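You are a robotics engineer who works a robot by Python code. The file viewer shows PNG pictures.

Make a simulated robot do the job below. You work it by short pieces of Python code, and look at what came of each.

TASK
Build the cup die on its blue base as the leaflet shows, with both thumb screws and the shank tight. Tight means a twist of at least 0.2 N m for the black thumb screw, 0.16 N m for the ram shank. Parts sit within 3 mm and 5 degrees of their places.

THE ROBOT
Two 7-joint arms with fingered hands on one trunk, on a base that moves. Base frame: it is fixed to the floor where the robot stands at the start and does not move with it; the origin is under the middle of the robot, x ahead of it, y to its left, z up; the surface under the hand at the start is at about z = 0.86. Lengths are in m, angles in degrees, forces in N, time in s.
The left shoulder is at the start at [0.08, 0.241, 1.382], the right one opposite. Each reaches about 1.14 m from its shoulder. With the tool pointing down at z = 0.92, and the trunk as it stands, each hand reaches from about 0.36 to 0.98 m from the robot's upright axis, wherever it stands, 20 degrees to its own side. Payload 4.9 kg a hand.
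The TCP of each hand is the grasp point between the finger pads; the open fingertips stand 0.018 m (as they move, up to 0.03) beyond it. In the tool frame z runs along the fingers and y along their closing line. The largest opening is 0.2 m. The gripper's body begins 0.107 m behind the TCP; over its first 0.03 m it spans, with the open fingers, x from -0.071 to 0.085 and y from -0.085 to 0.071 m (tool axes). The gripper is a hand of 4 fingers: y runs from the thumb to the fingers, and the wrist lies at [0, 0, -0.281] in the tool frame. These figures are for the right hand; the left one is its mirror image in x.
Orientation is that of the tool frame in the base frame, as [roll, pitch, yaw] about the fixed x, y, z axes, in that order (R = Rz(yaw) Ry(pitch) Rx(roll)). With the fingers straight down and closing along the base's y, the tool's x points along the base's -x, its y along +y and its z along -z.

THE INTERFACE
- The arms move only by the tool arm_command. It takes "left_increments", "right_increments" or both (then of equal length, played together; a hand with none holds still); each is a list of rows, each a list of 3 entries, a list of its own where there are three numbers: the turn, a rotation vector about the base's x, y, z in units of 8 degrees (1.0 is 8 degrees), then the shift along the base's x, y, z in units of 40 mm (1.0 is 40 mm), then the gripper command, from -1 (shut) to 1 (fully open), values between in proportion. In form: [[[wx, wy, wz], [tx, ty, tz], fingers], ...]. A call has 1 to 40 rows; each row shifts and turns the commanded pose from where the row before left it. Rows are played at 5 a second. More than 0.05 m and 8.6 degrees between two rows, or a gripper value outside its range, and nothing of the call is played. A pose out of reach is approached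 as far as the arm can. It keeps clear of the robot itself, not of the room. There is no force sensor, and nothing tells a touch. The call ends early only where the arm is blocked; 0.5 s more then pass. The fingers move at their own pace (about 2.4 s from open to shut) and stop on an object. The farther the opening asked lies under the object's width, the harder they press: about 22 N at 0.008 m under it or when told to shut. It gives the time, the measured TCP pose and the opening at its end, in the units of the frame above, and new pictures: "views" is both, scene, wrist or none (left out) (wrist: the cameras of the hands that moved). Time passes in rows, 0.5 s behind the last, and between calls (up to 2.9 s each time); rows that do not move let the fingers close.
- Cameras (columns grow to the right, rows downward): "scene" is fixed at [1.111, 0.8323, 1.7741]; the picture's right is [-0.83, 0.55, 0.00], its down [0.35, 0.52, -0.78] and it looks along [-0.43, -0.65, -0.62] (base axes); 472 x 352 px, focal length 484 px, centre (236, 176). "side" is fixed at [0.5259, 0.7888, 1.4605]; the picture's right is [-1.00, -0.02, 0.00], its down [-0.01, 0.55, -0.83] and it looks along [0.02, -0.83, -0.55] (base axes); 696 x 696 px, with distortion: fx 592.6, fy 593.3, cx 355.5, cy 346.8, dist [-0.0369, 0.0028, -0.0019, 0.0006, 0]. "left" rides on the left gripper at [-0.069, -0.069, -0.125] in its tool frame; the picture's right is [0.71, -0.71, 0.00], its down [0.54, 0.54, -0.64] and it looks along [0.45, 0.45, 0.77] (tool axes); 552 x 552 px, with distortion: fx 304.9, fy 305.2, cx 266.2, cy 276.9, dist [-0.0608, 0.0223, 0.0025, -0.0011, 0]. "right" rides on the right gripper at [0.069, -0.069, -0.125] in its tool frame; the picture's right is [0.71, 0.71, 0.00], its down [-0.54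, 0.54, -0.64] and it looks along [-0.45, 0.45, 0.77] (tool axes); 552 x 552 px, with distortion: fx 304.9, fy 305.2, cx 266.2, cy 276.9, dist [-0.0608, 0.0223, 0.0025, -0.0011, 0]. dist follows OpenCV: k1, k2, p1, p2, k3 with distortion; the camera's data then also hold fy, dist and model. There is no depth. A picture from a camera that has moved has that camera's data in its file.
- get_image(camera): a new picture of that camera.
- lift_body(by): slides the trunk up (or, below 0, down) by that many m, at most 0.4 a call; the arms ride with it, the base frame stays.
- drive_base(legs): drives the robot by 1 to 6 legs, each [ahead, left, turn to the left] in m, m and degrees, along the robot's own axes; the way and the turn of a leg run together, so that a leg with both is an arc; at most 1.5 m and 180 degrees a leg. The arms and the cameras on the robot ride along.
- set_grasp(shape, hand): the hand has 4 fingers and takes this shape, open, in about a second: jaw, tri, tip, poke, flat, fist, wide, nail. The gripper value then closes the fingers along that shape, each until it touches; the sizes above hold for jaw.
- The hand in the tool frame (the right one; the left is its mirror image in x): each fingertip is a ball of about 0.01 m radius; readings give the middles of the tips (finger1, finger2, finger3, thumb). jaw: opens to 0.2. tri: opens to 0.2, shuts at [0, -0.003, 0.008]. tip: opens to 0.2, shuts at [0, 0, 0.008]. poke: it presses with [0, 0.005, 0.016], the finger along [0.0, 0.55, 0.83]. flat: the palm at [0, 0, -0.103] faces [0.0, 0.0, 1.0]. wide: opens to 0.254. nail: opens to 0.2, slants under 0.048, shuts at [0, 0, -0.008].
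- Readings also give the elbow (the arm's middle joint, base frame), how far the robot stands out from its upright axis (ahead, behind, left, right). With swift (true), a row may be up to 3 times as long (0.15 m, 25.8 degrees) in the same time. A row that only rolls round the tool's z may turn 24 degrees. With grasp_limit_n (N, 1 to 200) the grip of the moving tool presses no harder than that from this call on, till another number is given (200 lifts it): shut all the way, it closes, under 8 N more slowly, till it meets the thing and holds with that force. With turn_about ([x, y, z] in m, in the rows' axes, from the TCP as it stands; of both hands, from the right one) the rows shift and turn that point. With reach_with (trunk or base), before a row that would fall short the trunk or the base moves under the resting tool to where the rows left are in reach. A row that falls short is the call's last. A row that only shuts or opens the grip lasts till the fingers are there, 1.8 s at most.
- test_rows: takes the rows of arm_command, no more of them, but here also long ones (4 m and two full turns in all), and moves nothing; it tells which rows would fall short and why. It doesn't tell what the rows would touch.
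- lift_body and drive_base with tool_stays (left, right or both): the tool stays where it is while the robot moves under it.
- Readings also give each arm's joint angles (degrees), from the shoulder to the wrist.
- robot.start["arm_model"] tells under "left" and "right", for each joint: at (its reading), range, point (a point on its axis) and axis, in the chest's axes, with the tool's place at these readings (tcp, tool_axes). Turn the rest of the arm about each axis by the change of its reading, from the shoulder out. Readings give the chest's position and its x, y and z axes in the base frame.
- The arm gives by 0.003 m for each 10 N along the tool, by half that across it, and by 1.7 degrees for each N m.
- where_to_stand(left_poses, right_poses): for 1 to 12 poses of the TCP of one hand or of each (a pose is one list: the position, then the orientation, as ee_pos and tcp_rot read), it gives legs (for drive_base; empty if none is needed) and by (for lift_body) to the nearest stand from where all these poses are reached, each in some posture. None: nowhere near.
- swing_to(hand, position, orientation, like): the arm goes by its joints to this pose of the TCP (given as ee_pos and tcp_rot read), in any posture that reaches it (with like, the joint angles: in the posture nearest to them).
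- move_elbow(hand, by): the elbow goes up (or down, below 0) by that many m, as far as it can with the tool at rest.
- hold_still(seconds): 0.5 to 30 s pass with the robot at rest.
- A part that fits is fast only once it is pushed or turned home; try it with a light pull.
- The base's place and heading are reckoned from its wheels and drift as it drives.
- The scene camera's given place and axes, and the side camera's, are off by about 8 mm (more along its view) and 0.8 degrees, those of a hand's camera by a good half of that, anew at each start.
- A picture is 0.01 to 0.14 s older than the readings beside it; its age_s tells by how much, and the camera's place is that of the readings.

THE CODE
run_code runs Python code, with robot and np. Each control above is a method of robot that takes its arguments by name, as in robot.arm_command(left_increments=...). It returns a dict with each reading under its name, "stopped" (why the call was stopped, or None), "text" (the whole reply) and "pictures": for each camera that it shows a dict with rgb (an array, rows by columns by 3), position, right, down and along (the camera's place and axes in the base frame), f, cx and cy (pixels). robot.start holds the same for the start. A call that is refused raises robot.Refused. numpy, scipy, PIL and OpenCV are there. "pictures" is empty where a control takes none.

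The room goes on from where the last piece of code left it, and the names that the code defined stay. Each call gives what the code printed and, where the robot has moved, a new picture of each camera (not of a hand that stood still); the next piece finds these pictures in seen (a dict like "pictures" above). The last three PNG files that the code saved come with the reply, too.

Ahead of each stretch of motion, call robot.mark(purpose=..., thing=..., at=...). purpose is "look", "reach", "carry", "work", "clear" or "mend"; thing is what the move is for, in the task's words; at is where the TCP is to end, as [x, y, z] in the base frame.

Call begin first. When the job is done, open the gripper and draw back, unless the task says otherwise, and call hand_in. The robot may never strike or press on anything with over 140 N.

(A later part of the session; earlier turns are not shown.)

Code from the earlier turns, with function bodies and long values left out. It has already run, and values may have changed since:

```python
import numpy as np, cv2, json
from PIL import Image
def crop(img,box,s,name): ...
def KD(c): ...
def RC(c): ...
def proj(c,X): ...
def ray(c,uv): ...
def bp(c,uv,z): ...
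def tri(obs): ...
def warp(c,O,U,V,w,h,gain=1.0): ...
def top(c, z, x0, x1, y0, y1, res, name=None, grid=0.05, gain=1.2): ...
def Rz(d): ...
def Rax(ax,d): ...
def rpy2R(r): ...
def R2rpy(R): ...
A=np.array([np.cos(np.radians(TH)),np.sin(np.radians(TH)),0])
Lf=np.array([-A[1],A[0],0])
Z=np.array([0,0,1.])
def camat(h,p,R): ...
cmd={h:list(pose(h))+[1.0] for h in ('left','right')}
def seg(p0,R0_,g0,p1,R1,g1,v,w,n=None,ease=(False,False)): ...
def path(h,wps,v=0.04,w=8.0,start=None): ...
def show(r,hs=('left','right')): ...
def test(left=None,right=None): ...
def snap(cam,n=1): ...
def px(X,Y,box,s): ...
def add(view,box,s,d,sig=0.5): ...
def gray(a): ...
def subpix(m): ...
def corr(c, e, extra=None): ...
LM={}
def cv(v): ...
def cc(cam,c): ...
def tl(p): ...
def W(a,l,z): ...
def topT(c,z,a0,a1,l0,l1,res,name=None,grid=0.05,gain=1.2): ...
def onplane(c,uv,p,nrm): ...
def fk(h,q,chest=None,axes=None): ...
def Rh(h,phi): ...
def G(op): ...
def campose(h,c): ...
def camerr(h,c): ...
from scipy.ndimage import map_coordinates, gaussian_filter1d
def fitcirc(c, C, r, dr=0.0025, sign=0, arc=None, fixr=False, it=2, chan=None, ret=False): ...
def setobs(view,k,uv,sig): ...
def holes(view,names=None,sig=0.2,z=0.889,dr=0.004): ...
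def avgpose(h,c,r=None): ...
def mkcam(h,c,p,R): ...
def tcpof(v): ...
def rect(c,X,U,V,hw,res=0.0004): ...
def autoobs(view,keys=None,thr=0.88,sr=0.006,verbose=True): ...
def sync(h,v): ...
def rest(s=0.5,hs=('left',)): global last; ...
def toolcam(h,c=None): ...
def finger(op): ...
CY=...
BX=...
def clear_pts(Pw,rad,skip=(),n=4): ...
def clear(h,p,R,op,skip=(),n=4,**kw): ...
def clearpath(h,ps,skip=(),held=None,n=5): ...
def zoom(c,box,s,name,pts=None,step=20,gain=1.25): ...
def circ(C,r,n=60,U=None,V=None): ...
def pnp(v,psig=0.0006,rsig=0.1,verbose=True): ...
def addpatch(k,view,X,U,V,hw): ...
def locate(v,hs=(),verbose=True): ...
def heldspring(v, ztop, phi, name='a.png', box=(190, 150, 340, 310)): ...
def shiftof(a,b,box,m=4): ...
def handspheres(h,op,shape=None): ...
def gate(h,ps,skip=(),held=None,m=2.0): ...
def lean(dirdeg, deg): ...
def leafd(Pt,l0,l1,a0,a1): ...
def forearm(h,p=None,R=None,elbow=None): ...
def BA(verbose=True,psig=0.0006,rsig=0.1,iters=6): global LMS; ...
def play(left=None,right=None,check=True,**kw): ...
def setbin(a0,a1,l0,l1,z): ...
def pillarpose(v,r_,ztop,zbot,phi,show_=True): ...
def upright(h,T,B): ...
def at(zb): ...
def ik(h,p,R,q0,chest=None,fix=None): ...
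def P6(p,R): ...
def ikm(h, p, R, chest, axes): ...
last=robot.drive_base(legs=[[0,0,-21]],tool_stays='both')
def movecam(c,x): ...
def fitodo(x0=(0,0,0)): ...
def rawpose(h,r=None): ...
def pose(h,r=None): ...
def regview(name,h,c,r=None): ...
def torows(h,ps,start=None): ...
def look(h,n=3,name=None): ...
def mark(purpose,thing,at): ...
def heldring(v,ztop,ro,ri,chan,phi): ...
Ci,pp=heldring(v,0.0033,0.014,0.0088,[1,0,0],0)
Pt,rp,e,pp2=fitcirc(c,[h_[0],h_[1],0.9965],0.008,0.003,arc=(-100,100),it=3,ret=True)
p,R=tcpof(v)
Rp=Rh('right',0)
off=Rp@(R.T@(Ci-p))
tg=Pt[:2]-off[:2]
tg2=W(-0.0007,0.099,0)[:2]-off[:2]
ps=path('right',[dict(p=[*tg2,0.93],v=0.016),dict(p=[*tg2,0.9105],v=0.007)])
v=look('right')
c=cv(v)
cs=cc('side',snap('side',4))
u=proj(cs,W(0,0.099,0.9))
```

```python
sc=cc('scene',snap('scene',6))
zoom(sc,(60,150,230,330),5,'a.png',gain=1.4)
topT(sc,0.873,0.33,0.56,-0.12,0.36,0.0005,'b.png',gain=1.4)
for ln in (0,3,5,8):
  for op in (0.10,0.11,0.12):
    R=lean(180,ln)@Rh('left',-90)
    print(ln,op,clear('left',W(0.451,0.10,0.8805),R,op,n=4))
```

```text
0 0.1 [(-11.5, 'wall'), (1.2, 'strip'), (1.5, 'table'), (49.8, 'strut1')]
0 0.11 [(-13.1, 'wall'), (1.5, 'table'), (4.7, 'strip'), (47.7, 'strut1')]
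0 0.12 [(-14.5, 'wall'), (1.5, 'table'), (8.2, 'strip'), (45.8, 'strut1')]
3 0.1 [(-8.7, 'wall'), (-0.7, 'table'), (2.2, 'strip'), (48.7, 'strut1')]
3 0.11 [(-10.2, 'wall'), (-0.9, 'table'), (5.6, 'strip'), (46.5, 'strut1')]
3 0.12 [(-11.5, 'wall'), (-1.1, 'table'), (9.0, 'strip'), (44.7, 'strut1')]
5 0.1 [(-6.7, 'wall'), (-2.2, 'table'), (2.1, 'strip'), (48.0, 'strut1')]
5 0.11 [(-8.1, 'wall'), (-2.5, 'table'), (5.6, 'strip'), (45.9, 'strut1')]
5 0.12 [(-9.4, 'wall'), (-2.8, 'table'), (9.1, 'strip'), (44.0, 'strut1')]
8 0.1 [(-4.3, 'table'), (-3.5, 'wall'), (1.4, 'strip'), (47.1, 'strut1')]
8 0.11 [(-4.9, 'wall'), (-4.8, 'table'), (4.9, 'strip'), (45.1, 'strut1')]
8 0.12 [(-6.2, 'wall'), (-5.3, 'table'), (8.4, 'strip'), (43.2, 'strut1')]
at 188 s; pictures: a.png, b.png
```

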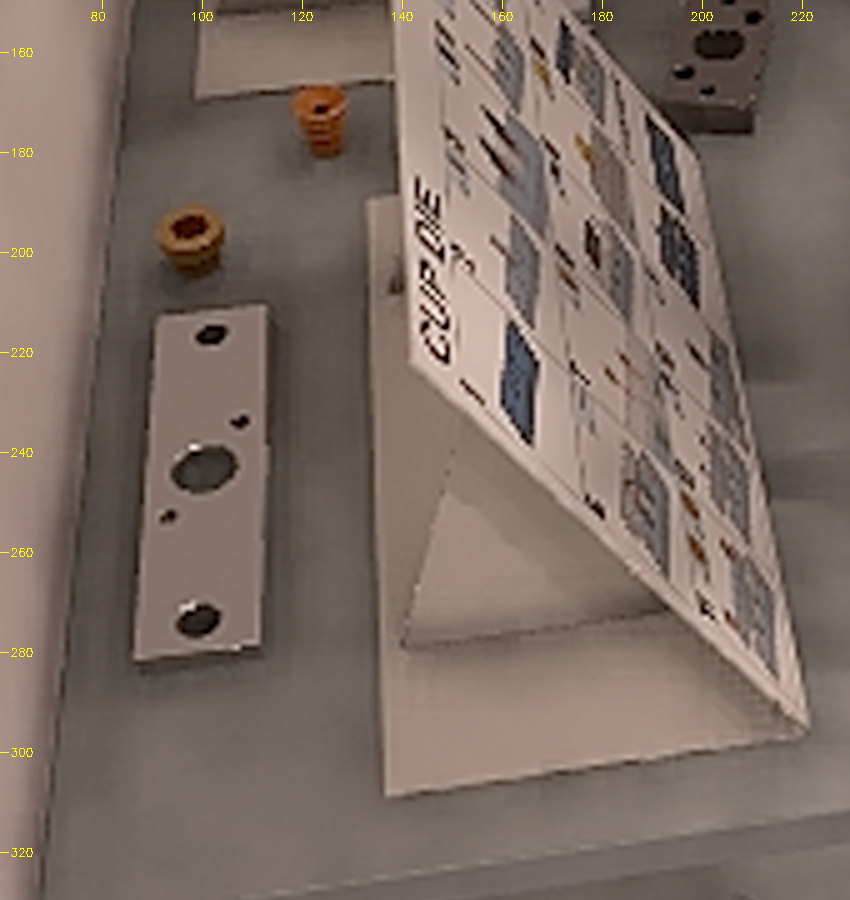

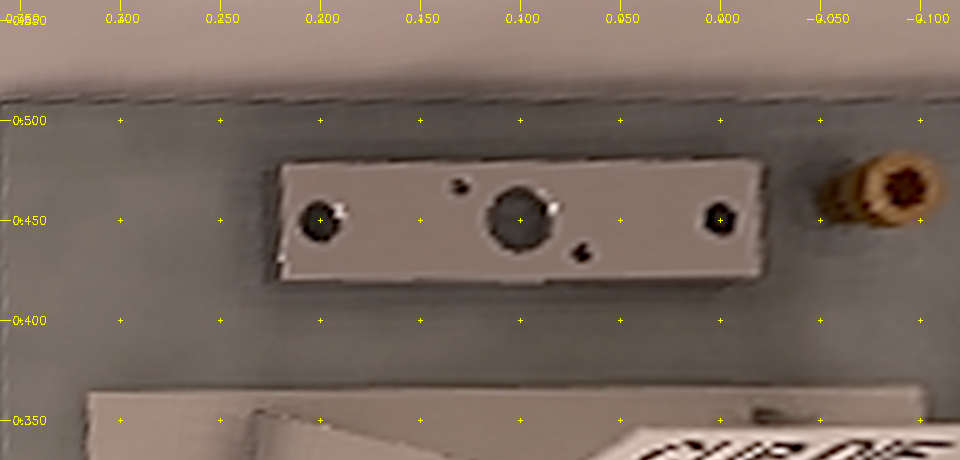

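```python
for op in (0.02,0.06,0.09,0.12,0.14,0.16,0.2): print(op,[np.round(x,4).tolist() for x in finger(op)])
for a0 in (0.44,0.437,0.434):
  for ln in (0,2):
    R=lean(180,ln)@Rh('left',-90)
    opn=((0.481+0.0105+0.003-a0)/0.7071-0.01)*2
    print(a0,ln,round(opn,3),clear('left',W(a0,0.10,0.8805),R,opn,n=4),clear('left',W(a0,0.10,0.8805),R,0.093,skip=('strip',),n=1))
ch=np.array(last['chest position']); ax=np.array(last['chest axes']).T
for nm,h,p,phi in (('pick','left',W(0.437,0.1,0.88),-90),('over','left',W(0.43,0.1,1.2),-90),('mid','left',W(0.2,0.1,1.2),0),('place','left',W(0,0,1.05),90),('place','left',W(0,0,0.94),90),
    ('die','right',W(0.15,-0.1975,0.89),74.5),('die','right',W(0.15,-0.1975,0.89),-105.5),('die','right',W(0.15,-0.1975,0.89),-15.5),('dpl','right',W(0,0,0.96),90),('dpl','right',W(0,0,0.96),-90),('dpl','right',W(0,0,0.96),0)):
    q,e,m=ikm(h,p,Rh(h,phi),ch,ax); _,_,pts=fk(h,q,ch,ax)
    print(nm,phi,np.round(q),round(e,1),round(m),'elbow',tl(pts[3]),forearm(h,p,Rh(h,phi),pts[3]))
for phi in (74.5,-105.5,-15.5):
    for op in (0.10,0.11):
        print(phi,op,clear('right',W(0.1504,-0.1973,0.885),Rh('right',phi),op,n=5))
print(last['right_joint angles'])
```

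```text
0.02 [[0.058, -0.112], [0.0621, -0.0451], [0.0352, -0.0155], [0.02, 0.008]]
0.06 [[0.058, -0.112], [0.0783, -0.0482], [0.0552, -0.0155], [0.04, 0.008]]
0.09 [[0.058, -0.112], [0.0873, -0.0518], [0.0672, -0.0172], [0.055, 0.008]]
0.12 [[0.058, -0.112], [0.0941, -0.0556], [0.079, -0.0185], [0.07, 0.008]]
0.14 [[0.058, -0.112], [0.0973, -0.0578], [0.0868, -0.0192], [0.08, 0.008]]
0.16 [[0.058, -0.112], [0.0994, -0.0593], [0.0946, -0.0196], [0.09, 0.008]]
0.2 [[0.058, -0.112], [0.0978, -0.0581], [0.11, -0.02], [0.11, 0.008]]
0.44 0 0.134 [(-5.2, 'wall'), (1.5, 'table'), (2.2, 'strip'), (40.1, 'strut1')] [(0.7, 'wall')]
0.44 2 0.134 [(-3.2, 'wall'), (-0.4, 'table'), (3.0, 'strip'), (39.7, 'strut1')] [(0.1, 'table')]
0.437 0 0.143 [(-3.1, 'wall'), (1.5, 'table'), (2.2, 'strip'), (38.6, 'strut1')] [(1.5, 'table')]
0.437 2 0.143 [(-1.0, 'wall'), (-0.5, 'table'), (3.0, 'strip'), (38.3, 'strut1')] [(0.1, 'table')]
0.434 0 0.151 [(-0.7, 'wall'), (1.5, 'table'), (2.2, 'strip'), (37.4, 'strut1')] [(1.5, 'table')]
0.434 2 0.151 [(-0.6, 'table'), (1.3, 'wall'), (3.1, 'strip'), (37.3, 'strut1')] [(0.1, 'table')]
pick -90 [  15.   65.  -99.   26.   86.  -64. -124.] 0.1 24 elbow [0.0653 0.1283 1.3431] [(34.8, 'leaf1'), (36.0, 'wall'), (141.6, 'strut1b')]
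over -90 [  33.   88.  -94.   66.   89.  -86. -105.] 0.0 29 elbow [0.0534 0.2712 1.5133] [(43.0, 'wall'), (316.6, 'leaf1'), (406.9, 'strut1b')]
mid 0 [ 57.  89. -97. 114.  87. -84.   9.] 0.0 31 elbow [-0.0744  0.4081  1.5251] [(273.0, 'wall'), (333.3, 'leaf1'), (414.6, 'strut1b')]
place 90 [  60.   72. -117.  137.   58.  -86.  125.] 0.0 10 elbow [-0.109   0.3973  1.3794] [(296.4, 'pL'), (302.3, 'pR'), (334.7, 'strut1')]
place 90 [  64.   61. -126.  127.   46.  -83.  117.] 0.0 20 elbow [-0.1539  0.3773  1.2986] [(192.4, 'pL'), (198.0, 'pR'), (240.0, 'punch')]
die 74.5 [  27.   65. -116.   97.   60.  -70.  -36.] 0.0 31 elbow [ 0.0741 -0.5714  1.3334] [(149.4, 'leaf1'), (152.0, 'strut2'), (187.9, 'strut1')]
die -105.5 [  27.   65. -116.   97.   60.  -70.  144.] 0.0 31 elbow [ 0.0735 -0.5718  1.3324] [(149.4, 'leaf1'), (152.0, 'strut2'), (187.9, 'strut1')]
die -15.5 [  27.   65. -116.   97.   60.  -70.   54.] 0.0 31 elbow [ 0.0742 -0.5714  1.3334] [(149.4, 'leaf1'), (152.0, 'strut2'), (187.9, 'strut1')]
dpl 90 [   3.   59. -102.  101.   57.  -85.  -30.] 0.0 30 elbow [ 0.0751 -0.4036  1.3003] [(208.4, 'pR'), (216.5, 'pL'), (257.0, 'strut2')]
dpl -90 [   3.   59. -102.  101.   57.  -85.  150.] 0.0 30 elbow [ 0.0748 -0.4037  1.2999] [(208.3, 'pR'), (216.5, 'pL'), (256.9, 'strut2')]
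dpl 0 [   3.   59. -102.  101.   57.  -85.   60.] 0.0 30 elbow [ 0.0751 -0.4036  1.3002] [(208.4, 'pR'), (216.5, 'pL'), (257.0, 'strut2')]
74.5 0.1 [(-0.1, 'pin1'), (3.6, 'die'), (6.0, 'table'), (25.0, 'bl1'), (28.3, 'leaf1')]
74.5 0.11 [(-0.6, 'pin1'), (6.0, 'table'), (7.2, 'die'), (22.6, 'bl1'), (27.4, 'leaf1')]
-105.5 0.1 [(-0.1, 'pin1'), (3.6, 'die'), (6.0, 'table'), (25.0, 'bl1'), (28.3, 'leaf1')]
-105.5 0.11 [(-0.6, 'pin1'), (6.0, 'table'), (7.2, 'die'), (22.6, 'bl1'), (27.4, 'leaf1')]
-15.5 0.1 [(-0.1, 'pin1'), (3.6, 'die'), (6.0, 'table'), (25.0, 'bl1'), (28.3, 'leaf1')]
-15.5 0.11 [(-0.6, 'pin1'), (6.0, 'table'), (7.2, 'die'), (22.6, 'bl1'), (27.4, 'leaf1')]
[-13.2, 61.8, -102.0, 81.7, 62.6, -75.3, 59.8]
at 188 s; pictures: none, as the robot has not moved
```

```python
p0=cmd['right'][0].copy()
ps=path('right',[dict(d=[0,0,-0.0018],n=1,ease=False),dict(g=G(0.045),hold=2),dict(d=[0,0,0.125],v=0.03)])
gate('right',ps,skip=('pL','base'),m=2)
CY['cL']=(-0.0008,0.099,0.014,0.8613,0.9065)
mark('clear','narrow collar',ps[-1][0])
play(right=ps,quiet=True)
def smooth(ps,start,k=2):
    # round the corners of a path (positions only), ends kept
    P=np.array([start]+[p for p,_,_ in ps])
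    for _ in range(k): P[1:-1]=0.25*P[:-2]+0.5*P[1:-1]+0.25*P[2:]
    return [(P[i+1],R,g) for i,(_,R,g) in enumerate(ps)]
pr=path('right',[dict(p=W(0.06,-0.05,1.05),R=Rh('right',37),g=G(0.075),v=0.035),dict(p=W(0.14,-0.1975,1.0),R=Rh('right',74.5),g=G(0.10),v=0.035)])
pr=smooth(pr,cmd['right'][0])
gate('right',pr,m=5)
pl=path('left',[dict(p=W(0.17,0.24,1.17),v=0.042),dict(p=W(0.32,0.16,1.19),v=0.042),dict(p=W(0.415,0.11,1.165),v=0.035,g=G(0.13)),dict(p=W(0.42,0.10,1.03),v=0.03,g=G(0.15))])
pl=smooth(pl,cmd['left'][0])
gate('left',pl,m=5)
print(len(pl),len(pr))
mark('reach','stripper plate',pl[-1][0])
play(left=pl,right=pr,quiet=True)
vl=look('left'); vr=look('right')
print(last['left_joint angles'],forearm('left'),last['right_joint angles'])
```

```text
clear [(12.7, 'sp_fl'), (13.1, 'sp_bl'), (28.5, 'shank'), (29.7, 'table'), (33.3, 'tray')]
clear [(20.8, 'pL'), (27.0, 'pR'), (54.9, 'leaf1'), (64.9, 'pin1'), (82.4, 'strut2')]
clear [(9.5, 'leaf1'), (13.3, 'wall'), (44.6, 'strut1'), (44.6, 'strut1b'), (89.6, 'shank')]
23 14
L56 err mm [ 0.4 -0.1 -0.9] rot [0.02 0.12 0.26]
R57 err mm [ 1.9 -0.4  1.7] rot [ 0.17  0.15 -0.1 ]
[29.4, 86.0, -116.6, 62.6, 98.9, -64.4, -105.8] [(52.0, 'wall'), (164.7, 'leaf1'), (258.2, 'strut1')] [26.1, 80.7, -116.3, 110.1, 70.9, -69.1, -26.5]
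at 196 s; pictures: scene, right, left, side
```

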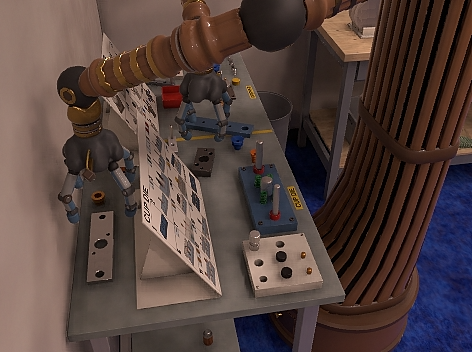

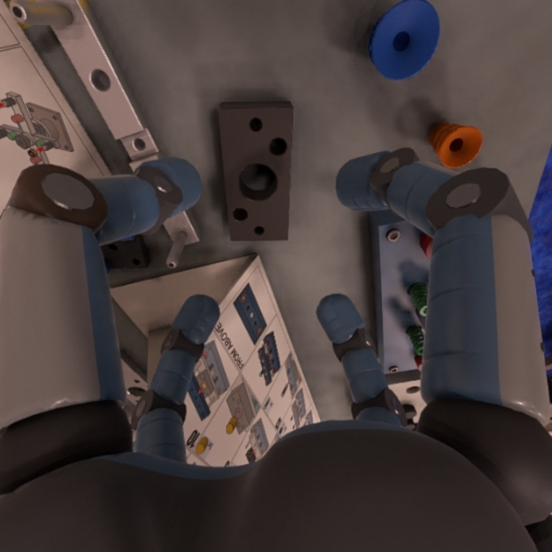

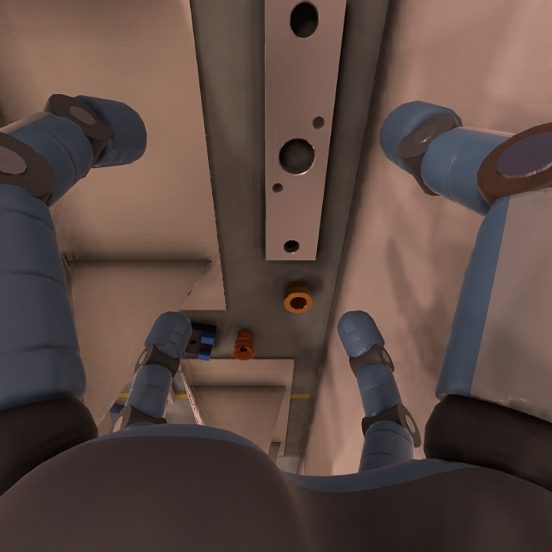

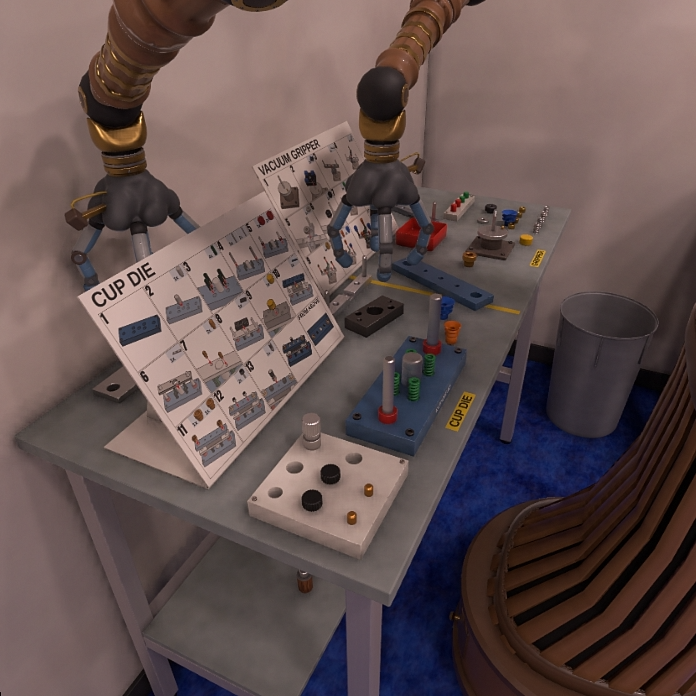

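```python
locate(vl); c=cv(vl)
pts=[]
PH={}
for k,(a,l,r) in dict(pLg=(0.45,0.2,0.0105),pC=(0.4505,0.1,0.0165),pSm=(0.4506,0.0,0.0085),pD1=(0.4665,0.13,0.005),pD2=(0.434,0.07,0.005)).items():
    C,r_,e,pp=fitcirc(c,W(a,l,0.873),r,0.003,sign=1,it=3,ret=True); PH[k]=C; pts+=list(pp); print(k,tl(C),round(2000*r_,1),round(e*1000,2))
zoom(c,(230,0,410,330),3,'a.png',pts=pts[::3],gain=1.3)
zoom(c,(250,330,400,490),6,'b.png',gain=1.5)
topT(c,0.873,0.35,0.56,-0.12,0.22,0.0004,'c.png',gain=1.3)
```

```text
pLg [0.4491 0.2013 0.873 ] 20.6 0.04
pC [0.4497 0.102  0.873 ] 32.6 0.07
pSm [0.4504 0.0025 0.873 ] 16.9 0.11
pD1 [0.4667 0.1317 0.873 ] 10.1 0.08
pD2 [0.433  0.0714 0.873 ] 10.2 0.1
at 196 s; pictures: a.png, b.png, c.png
```

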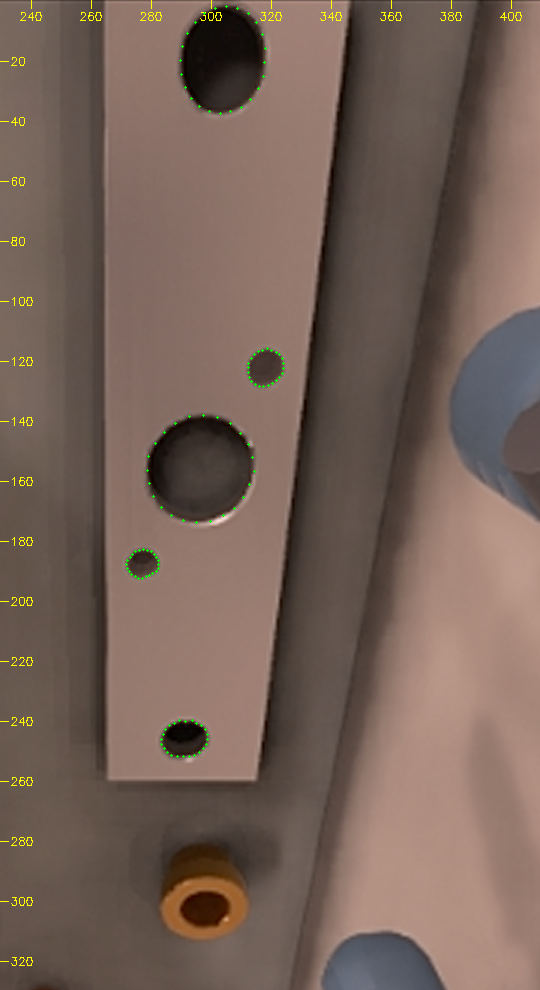

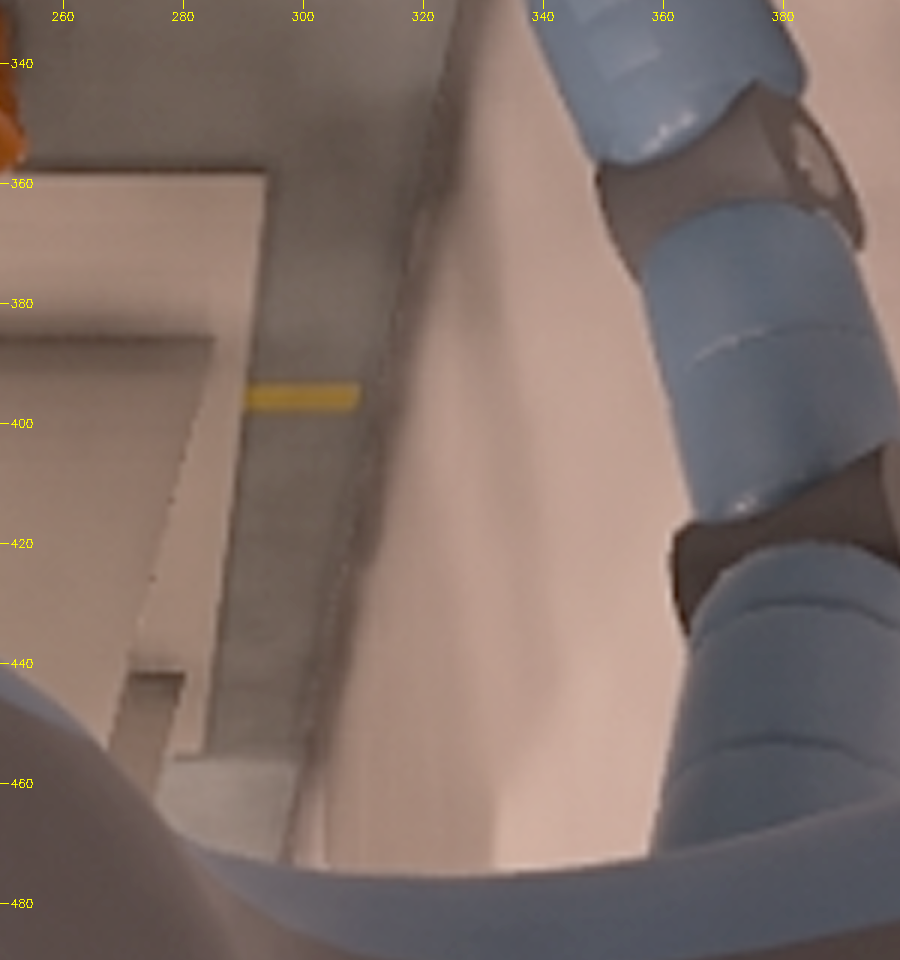

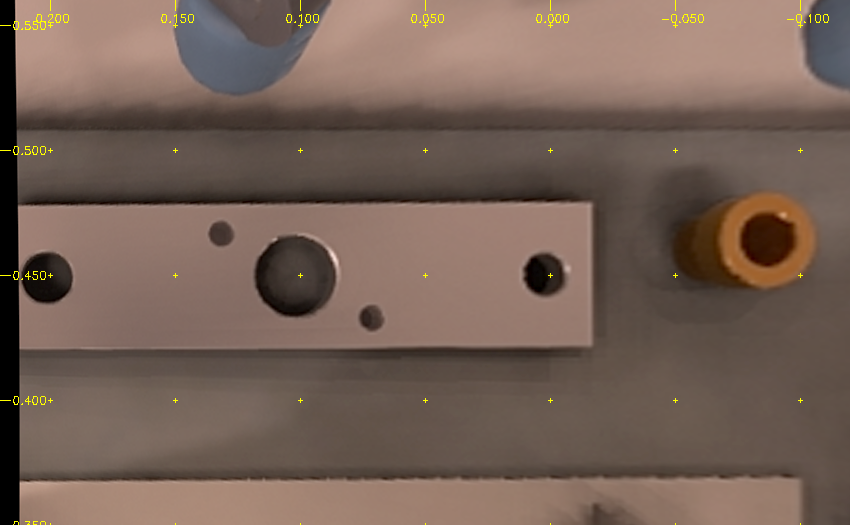

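```python
cs=cc('side',snap('side',12)); sc=cc('scene',snap('scene',12)); cl_=cv(vl)
def wallw(c,a,l0=-0.5,l1=0.45,z0=0.8,z1=1.35,res=0.002):
    w=int((l1-l0)/res);h=int((z1-z0)/res)
    return np.ascontiguousarray(warp(c,W(a,l1,z1),-Lf*res,-Z*res,w,h,1.0))
def enh(im):
    g=im.astype(float).mean(2); b=cv2.GaussianBlur(g,(0,0),25); s=cv2.GaussianBlur(g,(0,0),1.2)
    return np.clip(128+(s-b)*9,0,255).astype(np.uint8)
rows=[np.hstack([wallw(c,0.516),np.stack([enh(wallw(c,0.516))]*3,2)]) for c in (cs,sc,cl_)]
Image.fromarray(np.vstack(rows)).save('a.png')
zoom(cs,(60,560,300,696),4,'b.png',gain=2.0)
zoom(cs,(380,0,696,420),2,'c.png',gain=1.5)
```

```text
at 196 s; pictures: a.png, b.png, c.png
```

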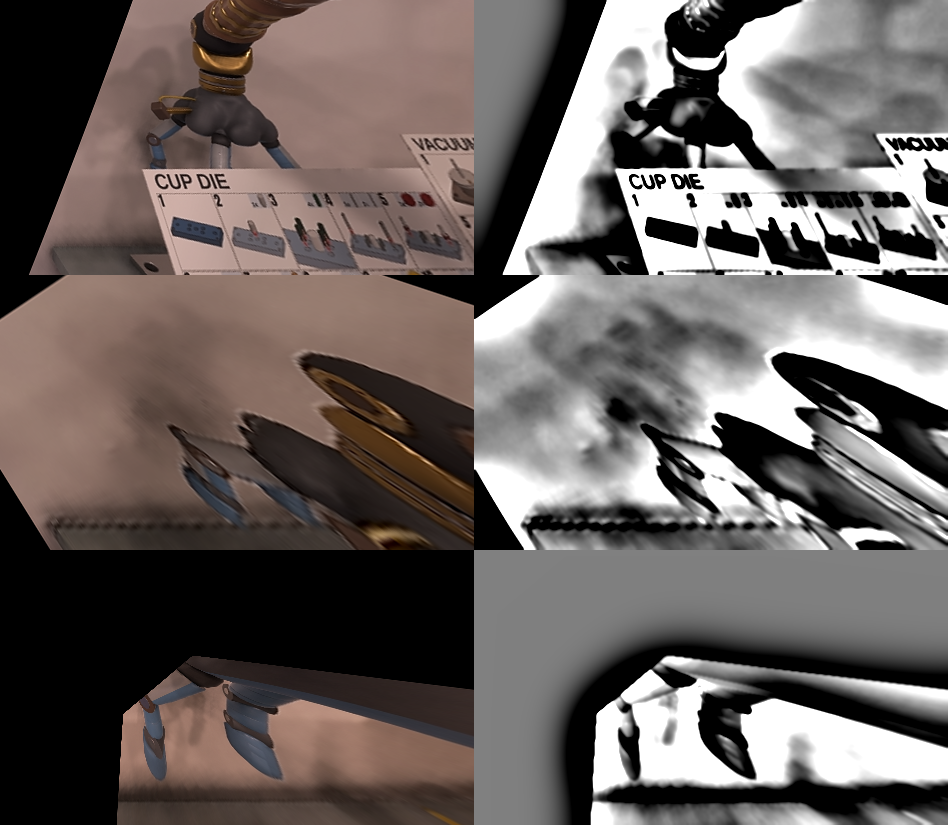

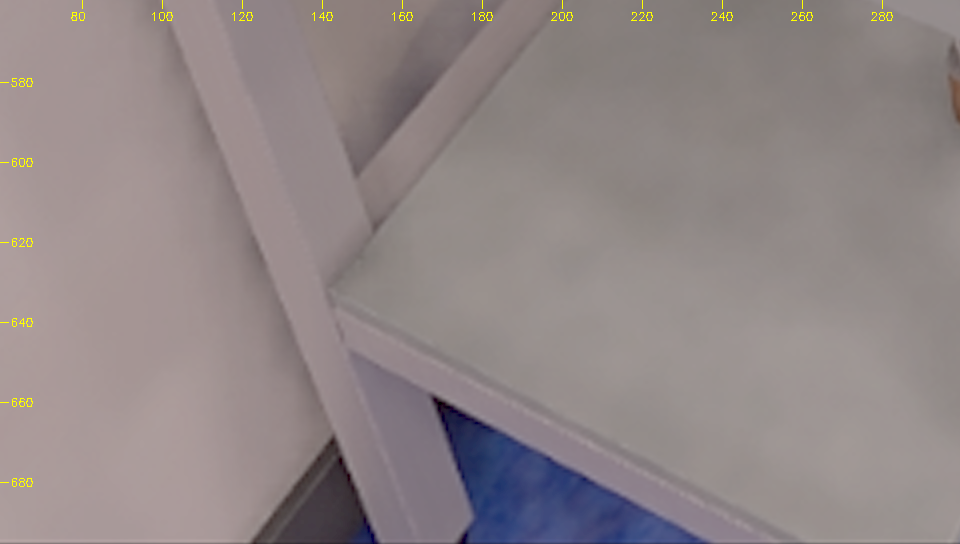

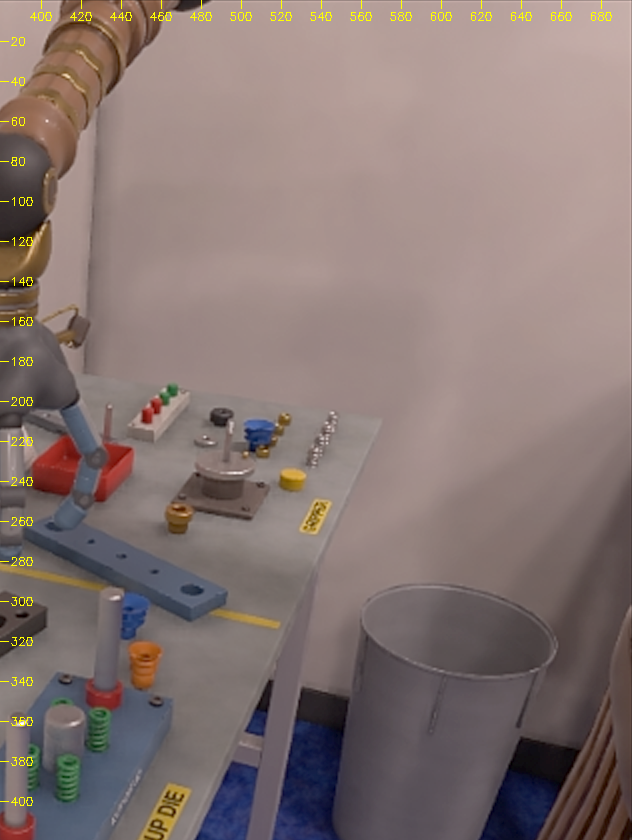

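```python
zoom(cs,(500,325,570,395),10,'a.png',gain=2.0,step=10)
zoom(cs,(625,355,685,410),10,'b.png',gain=2.0,step=10)
g=cs['rgb'].astype(float).mean(2)
for y in (90,110,130,150,170,180):
    row=g[y-3:y+4,410:440].mean(0); print(y,410+np.argmin(row),np.round(row[np.argmin(row)-3:np.argmin(row)+4]))
for h_ in (0.06,0.07,0.08,0.09,0.1):
    print(h_,tl(bp(cs,(142.5,668.5),h_)),tl(bp(cs,(122.5,695),h_)))
```

```text
90 427 [113. 108.  96.  73.  80.  82.  88.]
110 426 [108. 103.  95.  69.  80.  83.  85.]
130 425 [106. 104.  81.  72.  76.  80.  84.]
150 424 [104. 102.  80.  67.  74.  77.  82.]
170 417 [61. 66. 46. 37. 40. 46. 50.]
180 410 []
0.06 [0.5306 0.2825 0.06  ] [0.5295 0.3514 0.06  ]
0.07 [0.5251 0.2857 0.07  ] [0.524  0.3541 0.07  ]
0.08 [0.5195 0.2889 0.08  ] [0.5184 0.3568 0.08  ]
0.09 [0.5139 0.2921 0.09  ] [0.5128 0.3595 0.09  ]
0.1 [0.5084 0.2953 0.1   ] [0.5073 0.3622 0.1   ]
at 196 s; pictures: a.png, b.png
```

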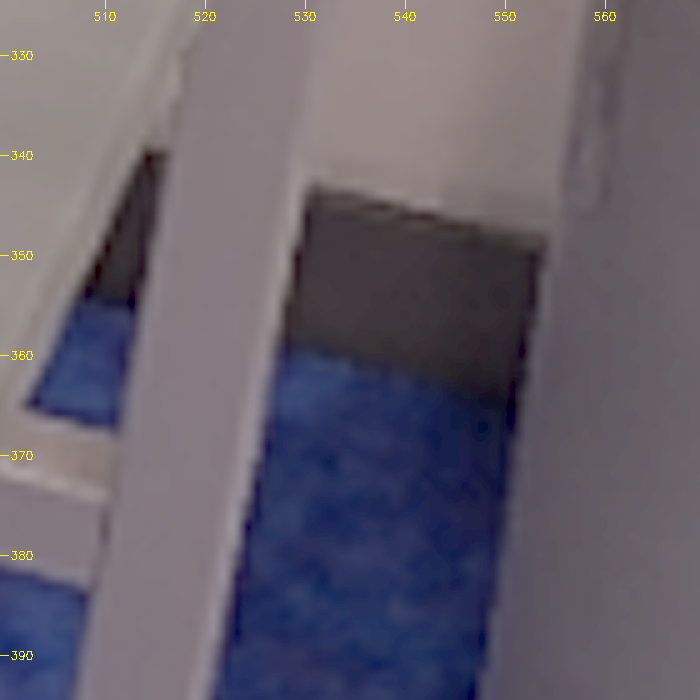

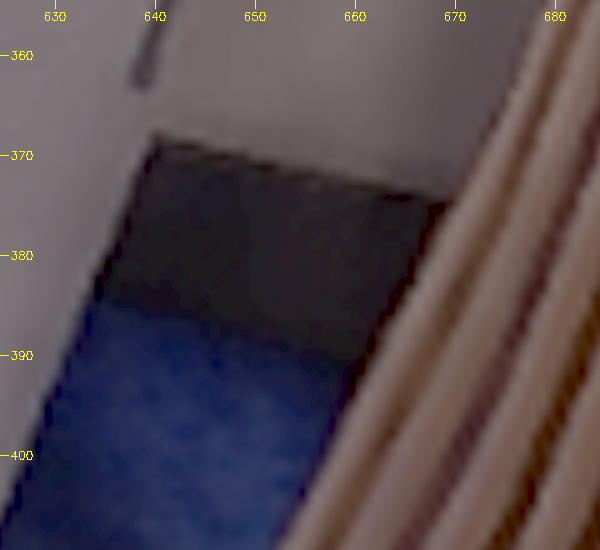

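```python
def onl(c,uv,l):
    P0=tl(bp(c,uv,0.0)); P1=tl(bp(c,uv,1.2)); t=(l-P0[1])/(P1[1]-P0[1]); return np.round(P0+t*(P1-P0),4)
b1=tl(bp(cs,(540,362.3),0)); b2=tl(bp(cs,(647,387.5),0)); print(b1,b2)
for th in (0.012,0.016):
    lw=(b1[1]+b2[1])/2-th
    print('skirt top',onl(cs,(540,345.0),b1[1]-th),onl(cs,(650,370.2),b2[1]-th))
    print('corner',[onl(cs,uv,lw).tolist() for uv in ((426.6,90),(425.6,110),(424.4,130),(423.5,150))])
# hand camera: profile of the dark band
out=topT(cv(vl),0.8613,0.49,0.56,-0.3,0.2,0.0005,None,grid=0)
prof=out.astype(float).mean(2)
for l_ in (0.18,0.0,-0.2):
    j=int((0.2-l_)/0.0005); p_=prof[:,j-20:j+20].mean(1)[::-1]; print(l_,[(round(0.49+i*0.0005,3),int(p_[i])) for i in range(24,90,4)])
```

```text
[-0.0682 -1.5062  0.    ] [-0.5021 -1.5083  0.    ]
skirt top [-0.0529 -1.5182  0.078 ] [-0.4937 -1.5203  0.0765]
corner [[0.5238, -1.5192, 1.0533], [0.5233, -1.5192, 0.982], [0.5236, -1.5192, 0.9083], [0.5226, -1.5192, 0.8322]]
skirt top [-0.0525 -1.5222  0.0755] [-0.4941 -1.5243  0.074 ]
corner [[0.5251, -1.5232, 1.0526], [0.5246, -1.5232, 0.9812], [0.5249, -1.5232, 0.9073], [0.524, -1.5232, 0.8311]]
0.18 [(0.502, 80), (0.504, 79), (0.506, 76), (0.508, 74), (0.51, 72), (0.512, 44), (0.514, 49), (0.516, 56), (0.518, 67), (0.52, 79), (0.522, 93), (0.524, 104), (0.526, 112), (0.528, 118), (0.53, 123), (0.532, 127), (0.534, 130)]
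0.0 [(0.502, 81), (0.504, 81), (0.506, 81), (0.508, 80), (0.51, 79), (0.512, 55), (0.514, 63), (0.516, 66), (0.518, 70), (0.52, 82), (0.522, 98), (0.524, 107), (0.526, 115), (0.528, 123), (0.53, 127), (0.532, 131), (0.534, 135)]
-0.2 [(0.502, 73), (0.504, 70), (0.506, 67), (0.508, 66), (0.51, 63), (0.512, 57), (0.514, 55), (0.516, 55), (0.518, 59), (0.52, 76), (0.522, 96), (0.524, 112), (0.526, 119), (0.528, 125), (0.53, 129), (0.532, 131), (0.534, 131)]
at 196 s; pictures: none, as the robot has not moved
```

```python
BX['wall']=(0.719,-0.3,0.2,2,0,0,2.5); BX['strip']=(0.4498,0.101,0.0295,0.12,0.37,0.8605,0.873); BX['stand1']=(0.27,0.105,0.0985,0.208,0,0.8605,0.866)
Rp=Rz(0.37)@Rh('left',-90)
pl=path('left',[dict(p=W(0.431,0.101,0.91),R=Rp,g=G(0.145),v=0.025)])
gate('left',pl,m=3)
mark('reach','stripper plate',pl[-1][0])
play(left=pl,quiet=True)
vl2=look('left'); print(last['left_joint angles'],forearm('left'),last['left_fingertips'])
c=cv(vl2)
for z in (0.871,0.873,0.875):
  P2={}
  for k,r in dict(pLg=0.0105,pC=0.0165,pSm=0.0085,pD1=0.005,pD2=0.005).items():
    C=PH[k].copy(); C[2]=z
    C,r_,e=fitcirc(c,C,r,0.003,sign=1,it=3); P2[k]=C; print(z,k,tl(C),round(2000*r_,1),round(e*1000,2))
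```

```text
clear [(5.3, 'wall'), (20.2, 'strip'), (25.7, 'stand1'), (25.8, 'leaf1'), (31.0, 'table')]
L58 err mm [-0.2  0.2  1.1] rot [-0.    0.02 -0.06]
[22.1, 74.2, -116.8, 43.5, 98.3, -60.0, -114.8] [(45.4, 'wall'), (65.1, 'leaf1'), (161.3, 'strut1b')] [[-0.0819, -0.0005, 0.0083], [0.0004, 0.0829, 0.0083], [0.0817, 0.0006, 0.008], [0.0001, -0.0811, 0.0078]]
0.871 pLg [0.4489 0.2016 0.871 ] 21.1 0.03
0.871 pC [0.4495 0.1003 0.871 ] 33.2 0.07
0.871 pSm [ 0.45   -0.0013  0.871 ] 17.0 0.15
0.871 pD1 [0.4668 0.1304 0.871 ] 10.5 0.07
0.871 pD2 [0.4324 0.0688 0.871 ] 10.4 0.1
0.873 pLg [0.4487 0.2015 0.873 ] 20.9 0.03
0.873 pC [0.4493 0.1014 0.873 ] 32.8 0.07
0.873 pSm [0.4498 0.0011 0.873 ] 16.8 0.14
0.873 pD1 [0.4663 0.1312 0.873 ] 10.4 0.07
0.873 pD2 [0.4324 0.0704 0.873 ] 10.3 0.1
0.875 pLg [0.4485 0.2015 0.875 ] 20.6 0.03
0.875 pC [0.4491 0.1026 0.875 ] 32.4 0.07
0.875 pSm [0.4496 0.0035 0.875 ] 16.6 0.14
0.875 pD1 [0.4659 0.132  0.875 ] 10.3 0.07
0.875 pD2 [0.4324 0.0719 0.875 ] 10.2 0.1
at 199 s; pictures: scene, left, side
```

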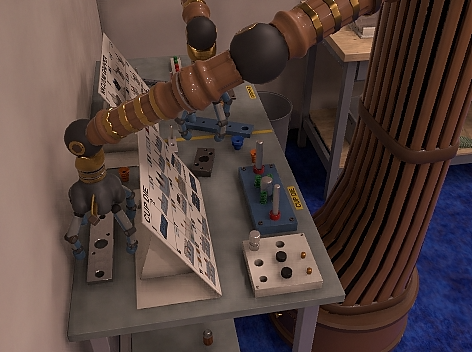

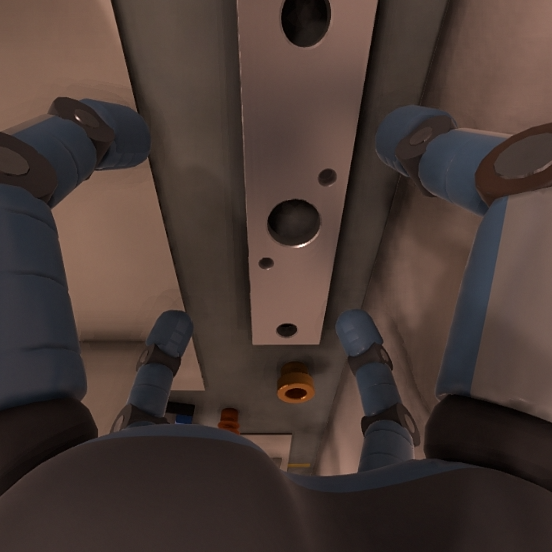

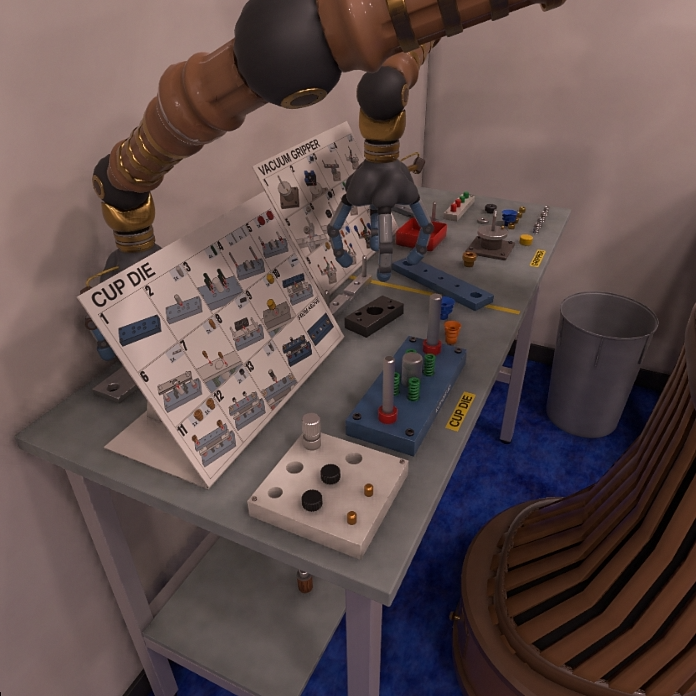

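```python
out=topT(c,0.8733,0.35,0.52,-0.04,0.2,0.00025,'a.png',grid=0.05)
prof=out.astype(float).mean(2)
for l_ in (0.16,0.04):
    j=int((0.2-l_)/0.00025); p_=prof[:,j-20:j+20].mean(1); d=np.abs(np.gradient(gaussian_filter1d(p_,1.5)))
    a_=0.52-np.arange(len(d))*0.00025
    print(l_,[round(a_[(a_>lo)&(a_<hi)][d[(a_>lo)&(a_<hi)].argmax()],4) for lo,hi in ((0.47,0.49),(0.41,0.43),(0.36,0.38))])
sync('left',vl2)
pl=path('left',[dict(p=W(0.4335,0.1014,0.8838),R=Rp,v=0.012),dict(p=W(0.433,0.1014,0.883),g=G(0.125),n=2,ease=False),dict(p=W(0.431,0.1014,0.8797),g=G(0.112),n=2,ease=False)])
gate('left',pl,skip=('strip',),m=-0.5)
print(clearpath('left',pl[:-4]))
pl+=[(pl[-1][0],Rp,-1.0)]*2
mark('reach','stripper plate',pl[-1][0])
play(left=pl,quiet=True,grasp_limit_n=200)
v=look('left'); print(last['left_opening'],last['left_fingertips'])
```

```text
0.16 [np.float64(0.478), np.float64(0.4198), np.float64(0.3688)]
0.04 [np.float64(0.4788), np.float64(0.4205), np.float64(0.3692)]
clear [(0.7, 'table'), (1.1, 'stand1'), (2.8, 'wall'), (36.9, 'strut1b'), (38.6, 'strut1')]
[(1.1, 'stand1'), (2.3, 'strip'), (2.8, 'wall'), (4.8, 'table'), (36.9, 'strut1b')]
L59 err mm [ 1.7 -0.3  0.2] rot [-0.02 -0.04 -0.19]
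0.1018 [[-0.0493, -0.0002, 0.0081], [0.0005, 0.0505, 0.0086], [0.0637, -0.0019, 0.0075], [-0.0002, -0.067, 0.0078]]
at 203 s; pictures: scene, left, side, a.png
```

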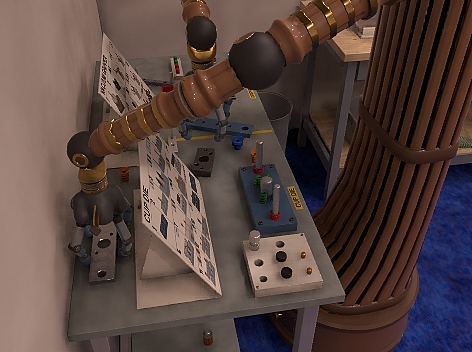

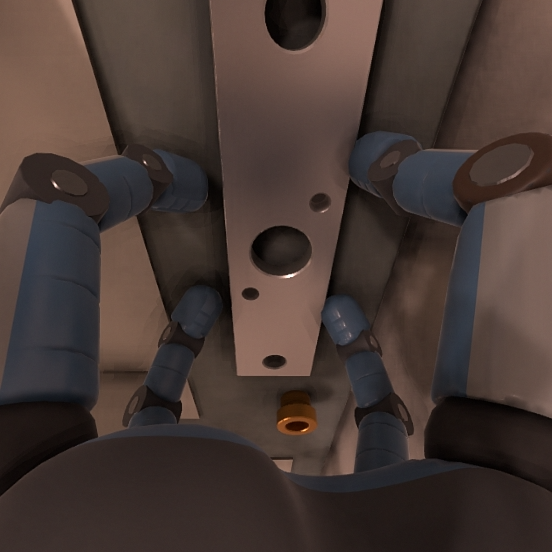

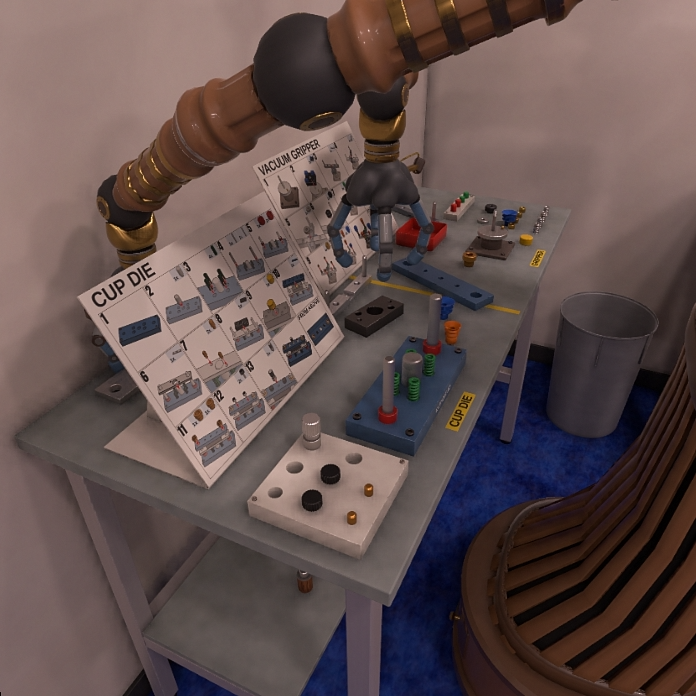

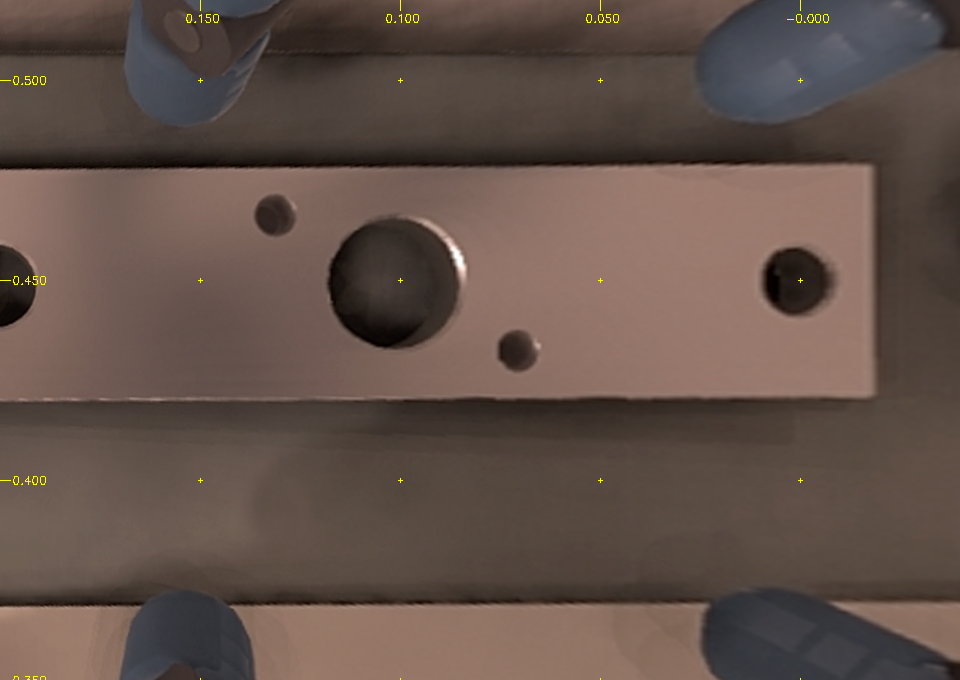

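```python
v=look('left'); c=cv(v); p,R=tcpof(v); print(tl(p))
def platefit(c,C0,ang,z,keys=('pLg','pC','pSm','pD1','pD2'),verbose=True,dr=0.003):
    # ang: table angle of the direction to the large hole
    loc=dict(pLg=(0.1,0,0.0104),pC=(0,0,0.0164),pSm=(-0.1,0,0.0084),pD1=(0.0303,-0.017,0.0052),pD2=(-0.0303,0.017,0.0052))
    u=np.cos(np.radians(ang))*A+np.sin(np.radians(ang))*Lf; w=np.cross(Z,u); out={}
    for k in keys:
        x,y,r=loc[k]; C=C0+x*u+y*w; C[2]=z
        C,r_,e=fitcirc(c,C,r,dr,sign=1,it=3); out[k]=C
        if verbose: print(k,tl(C),round(2000*r_,1),round(e*1000,2))
    return out
P2=platefit(c,W(0.4415,0.1014,0),90.4,0.8733,dr=0.005)
for t in last['left_fingertips']: print(tl(p+R@np.array(t)))
zoom(c,(120,100,440,400),3,'a.png',gain=1.5)
print(last['text'])
```

```text
L60 err mm [ 1.7 -0.3  0.2] rot [-0.02 -0.04 -0.19]
[0.4327 0.1011 0.8799]
pLg [0.4438 0.2015 0.8733] 20.8 0.05
pC [0.4421 0.1021 0.8733] 32.6 0.06
pSm [0.4404 0.0012 0.8733] 18.5 0.15
pD1 [0.4595 0.1311 0.8733] 9.9 0.13
pD2 [0.4246 0.0715 0.8733] 10.4 0.05
[0.3978 0.136  0.8718]
[0.3974 0.0649 0.8713]
[0.4792 0.0575 0.8725]
[0.4797 0.1487 0.8722]
time: 202.8
left_ee_pos: [0.8826, -0.0621, 0.8796]
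left_tcp_rot: [-180.0, -0.1, -69.5]
left_opening: 0.1018
left_shape: jaw
left_fingertips: [[-0.0493, -0.0002, 0.0081], [0.0005, 0.0505, 0.0086], [0.0637, -0.0019, 0.0075], [-0.0002, -0.067, 0.0078]]
left_joint angles: [19.0, 70.3, -114.9, 35.7, 98.2, -59.3, -119.2]
left_elbow: [0.5736, 0.1414, 1.3679]
right_ee_pos: [0.4944, -0.2143, 1.0015]
right_tcp_rot: [179.8, -0.1, -175.2]
right_opening: 0.0995
right_shape: jaw
right_fingertips: [[0.0592, 0.0, 0.0085], [0.0003, 0.0584, 0.0075], [-0.0596, -0.0008, 0.0083], [0.0003, -0.0598, 0.0082]]
right_joint angles: [26.1, 80.7, -116.3, 110.2, 70.9, -69.1, -26.4]
right_elbow: [0.3103, -0.5534, 1.4444]
left joints allow a turn about the tool's z of: [50.0, -300.0]
trunk travel left (down, up): [-0.554, 0.286]
robot x, y, heading: [0.0008, 0.0015, -21.3]
stands out: [0.933, 0.3, 0.422, 0.48]
chest position: [0.0075, -0.0017, 1.5345]
chest axes: [[0.931, -0.3649, -0.0057], [0.3649, 0.931, -0.0003], [0.0054, -0.0018, 1.0]]
at 203 s; pictures: a.png
```

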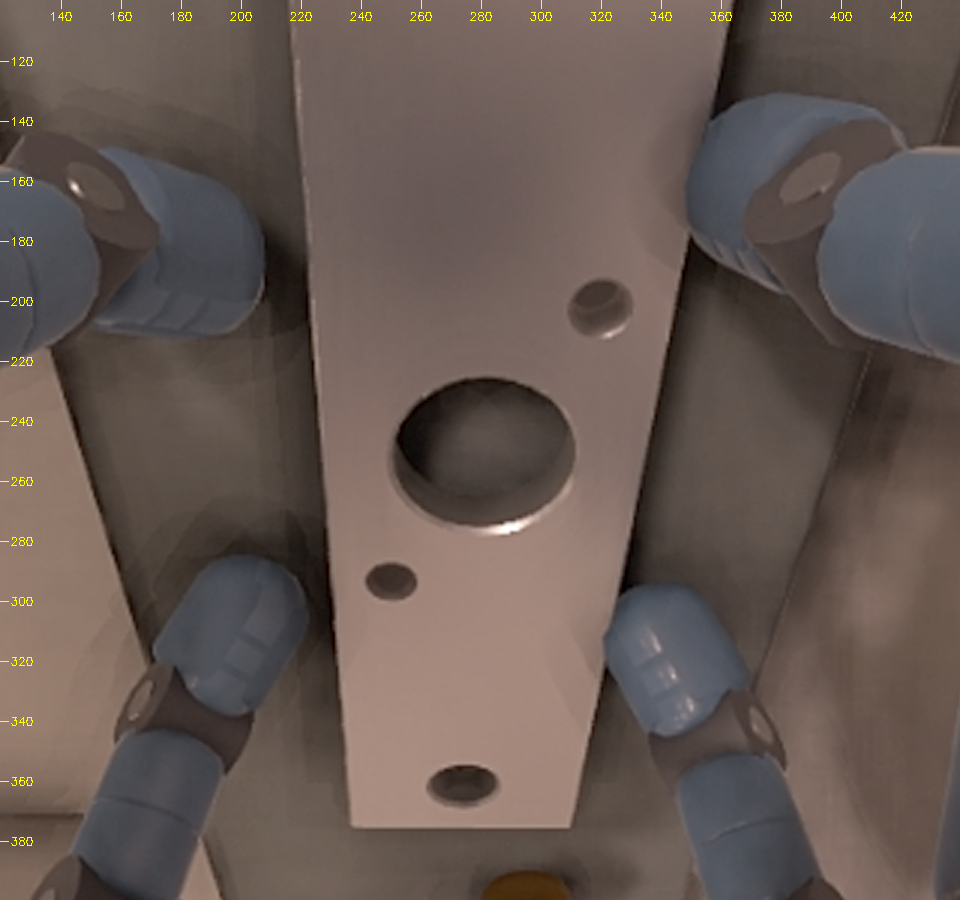

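```python
pl=path('left',[dict(p=W(0.4378,0.1014,0.8799),n=2,ease=False),dict(hold=2)])
print(clear('left',pl[-1][0],Rp,0.097,skip=('strip',)))
mark('reach','stripper plate',pl[-1][0])
play(left=pl,quiet=True)
v=look('left'); c=cv(v); p,R=tcpof(v); print(last['left_opening'],last['left_fingertips'])
P2=platefit(c,W(0.441,0.1014,0),89.5,0.8733,dr=0.004)
for t in last['left_fingertips']: print(tl(p+R@np.array(t)))
zoom(c,(120,100,440,400),3,'a.png',gain=1.5)
```

```text
[(0.9, 'table'), (4.8, 'wall'), (17.5, 'stand1'), (44.8, 'strut1b')]
L61 err mm [ 0.8 -0.1 -1.7] rot [ 0.03  0.28 -0.45]
0.0884 [[-0.0343, 0.0069, 0.0047], [-0.0078, 0.0345, 0.0044], [0.0537, -0.0034, 0.006], [0.0002, -0.0593, 0.0073]]
pLg [0.4461 0.2009 0.8733] 20.5 0.04
pC [0.4445 0.102  0.8733] 32.5 0.05
pSm [0.443  0.0022 0.8733] 16.5 0.17
pD1 [0.4617 0.1309 0.8733] 9.8 0.14
pD2 [0.427  0.0713 0.8733] 10.5 0.05
[0.4094 0.1207 0.8736]
[0.4086 0.0825 0.8739]
[0.4789 0.0657 0.872 ]
[0.4807 0.143  0.8706]
at 204 s; pictures: scene, left, side, a.png
```

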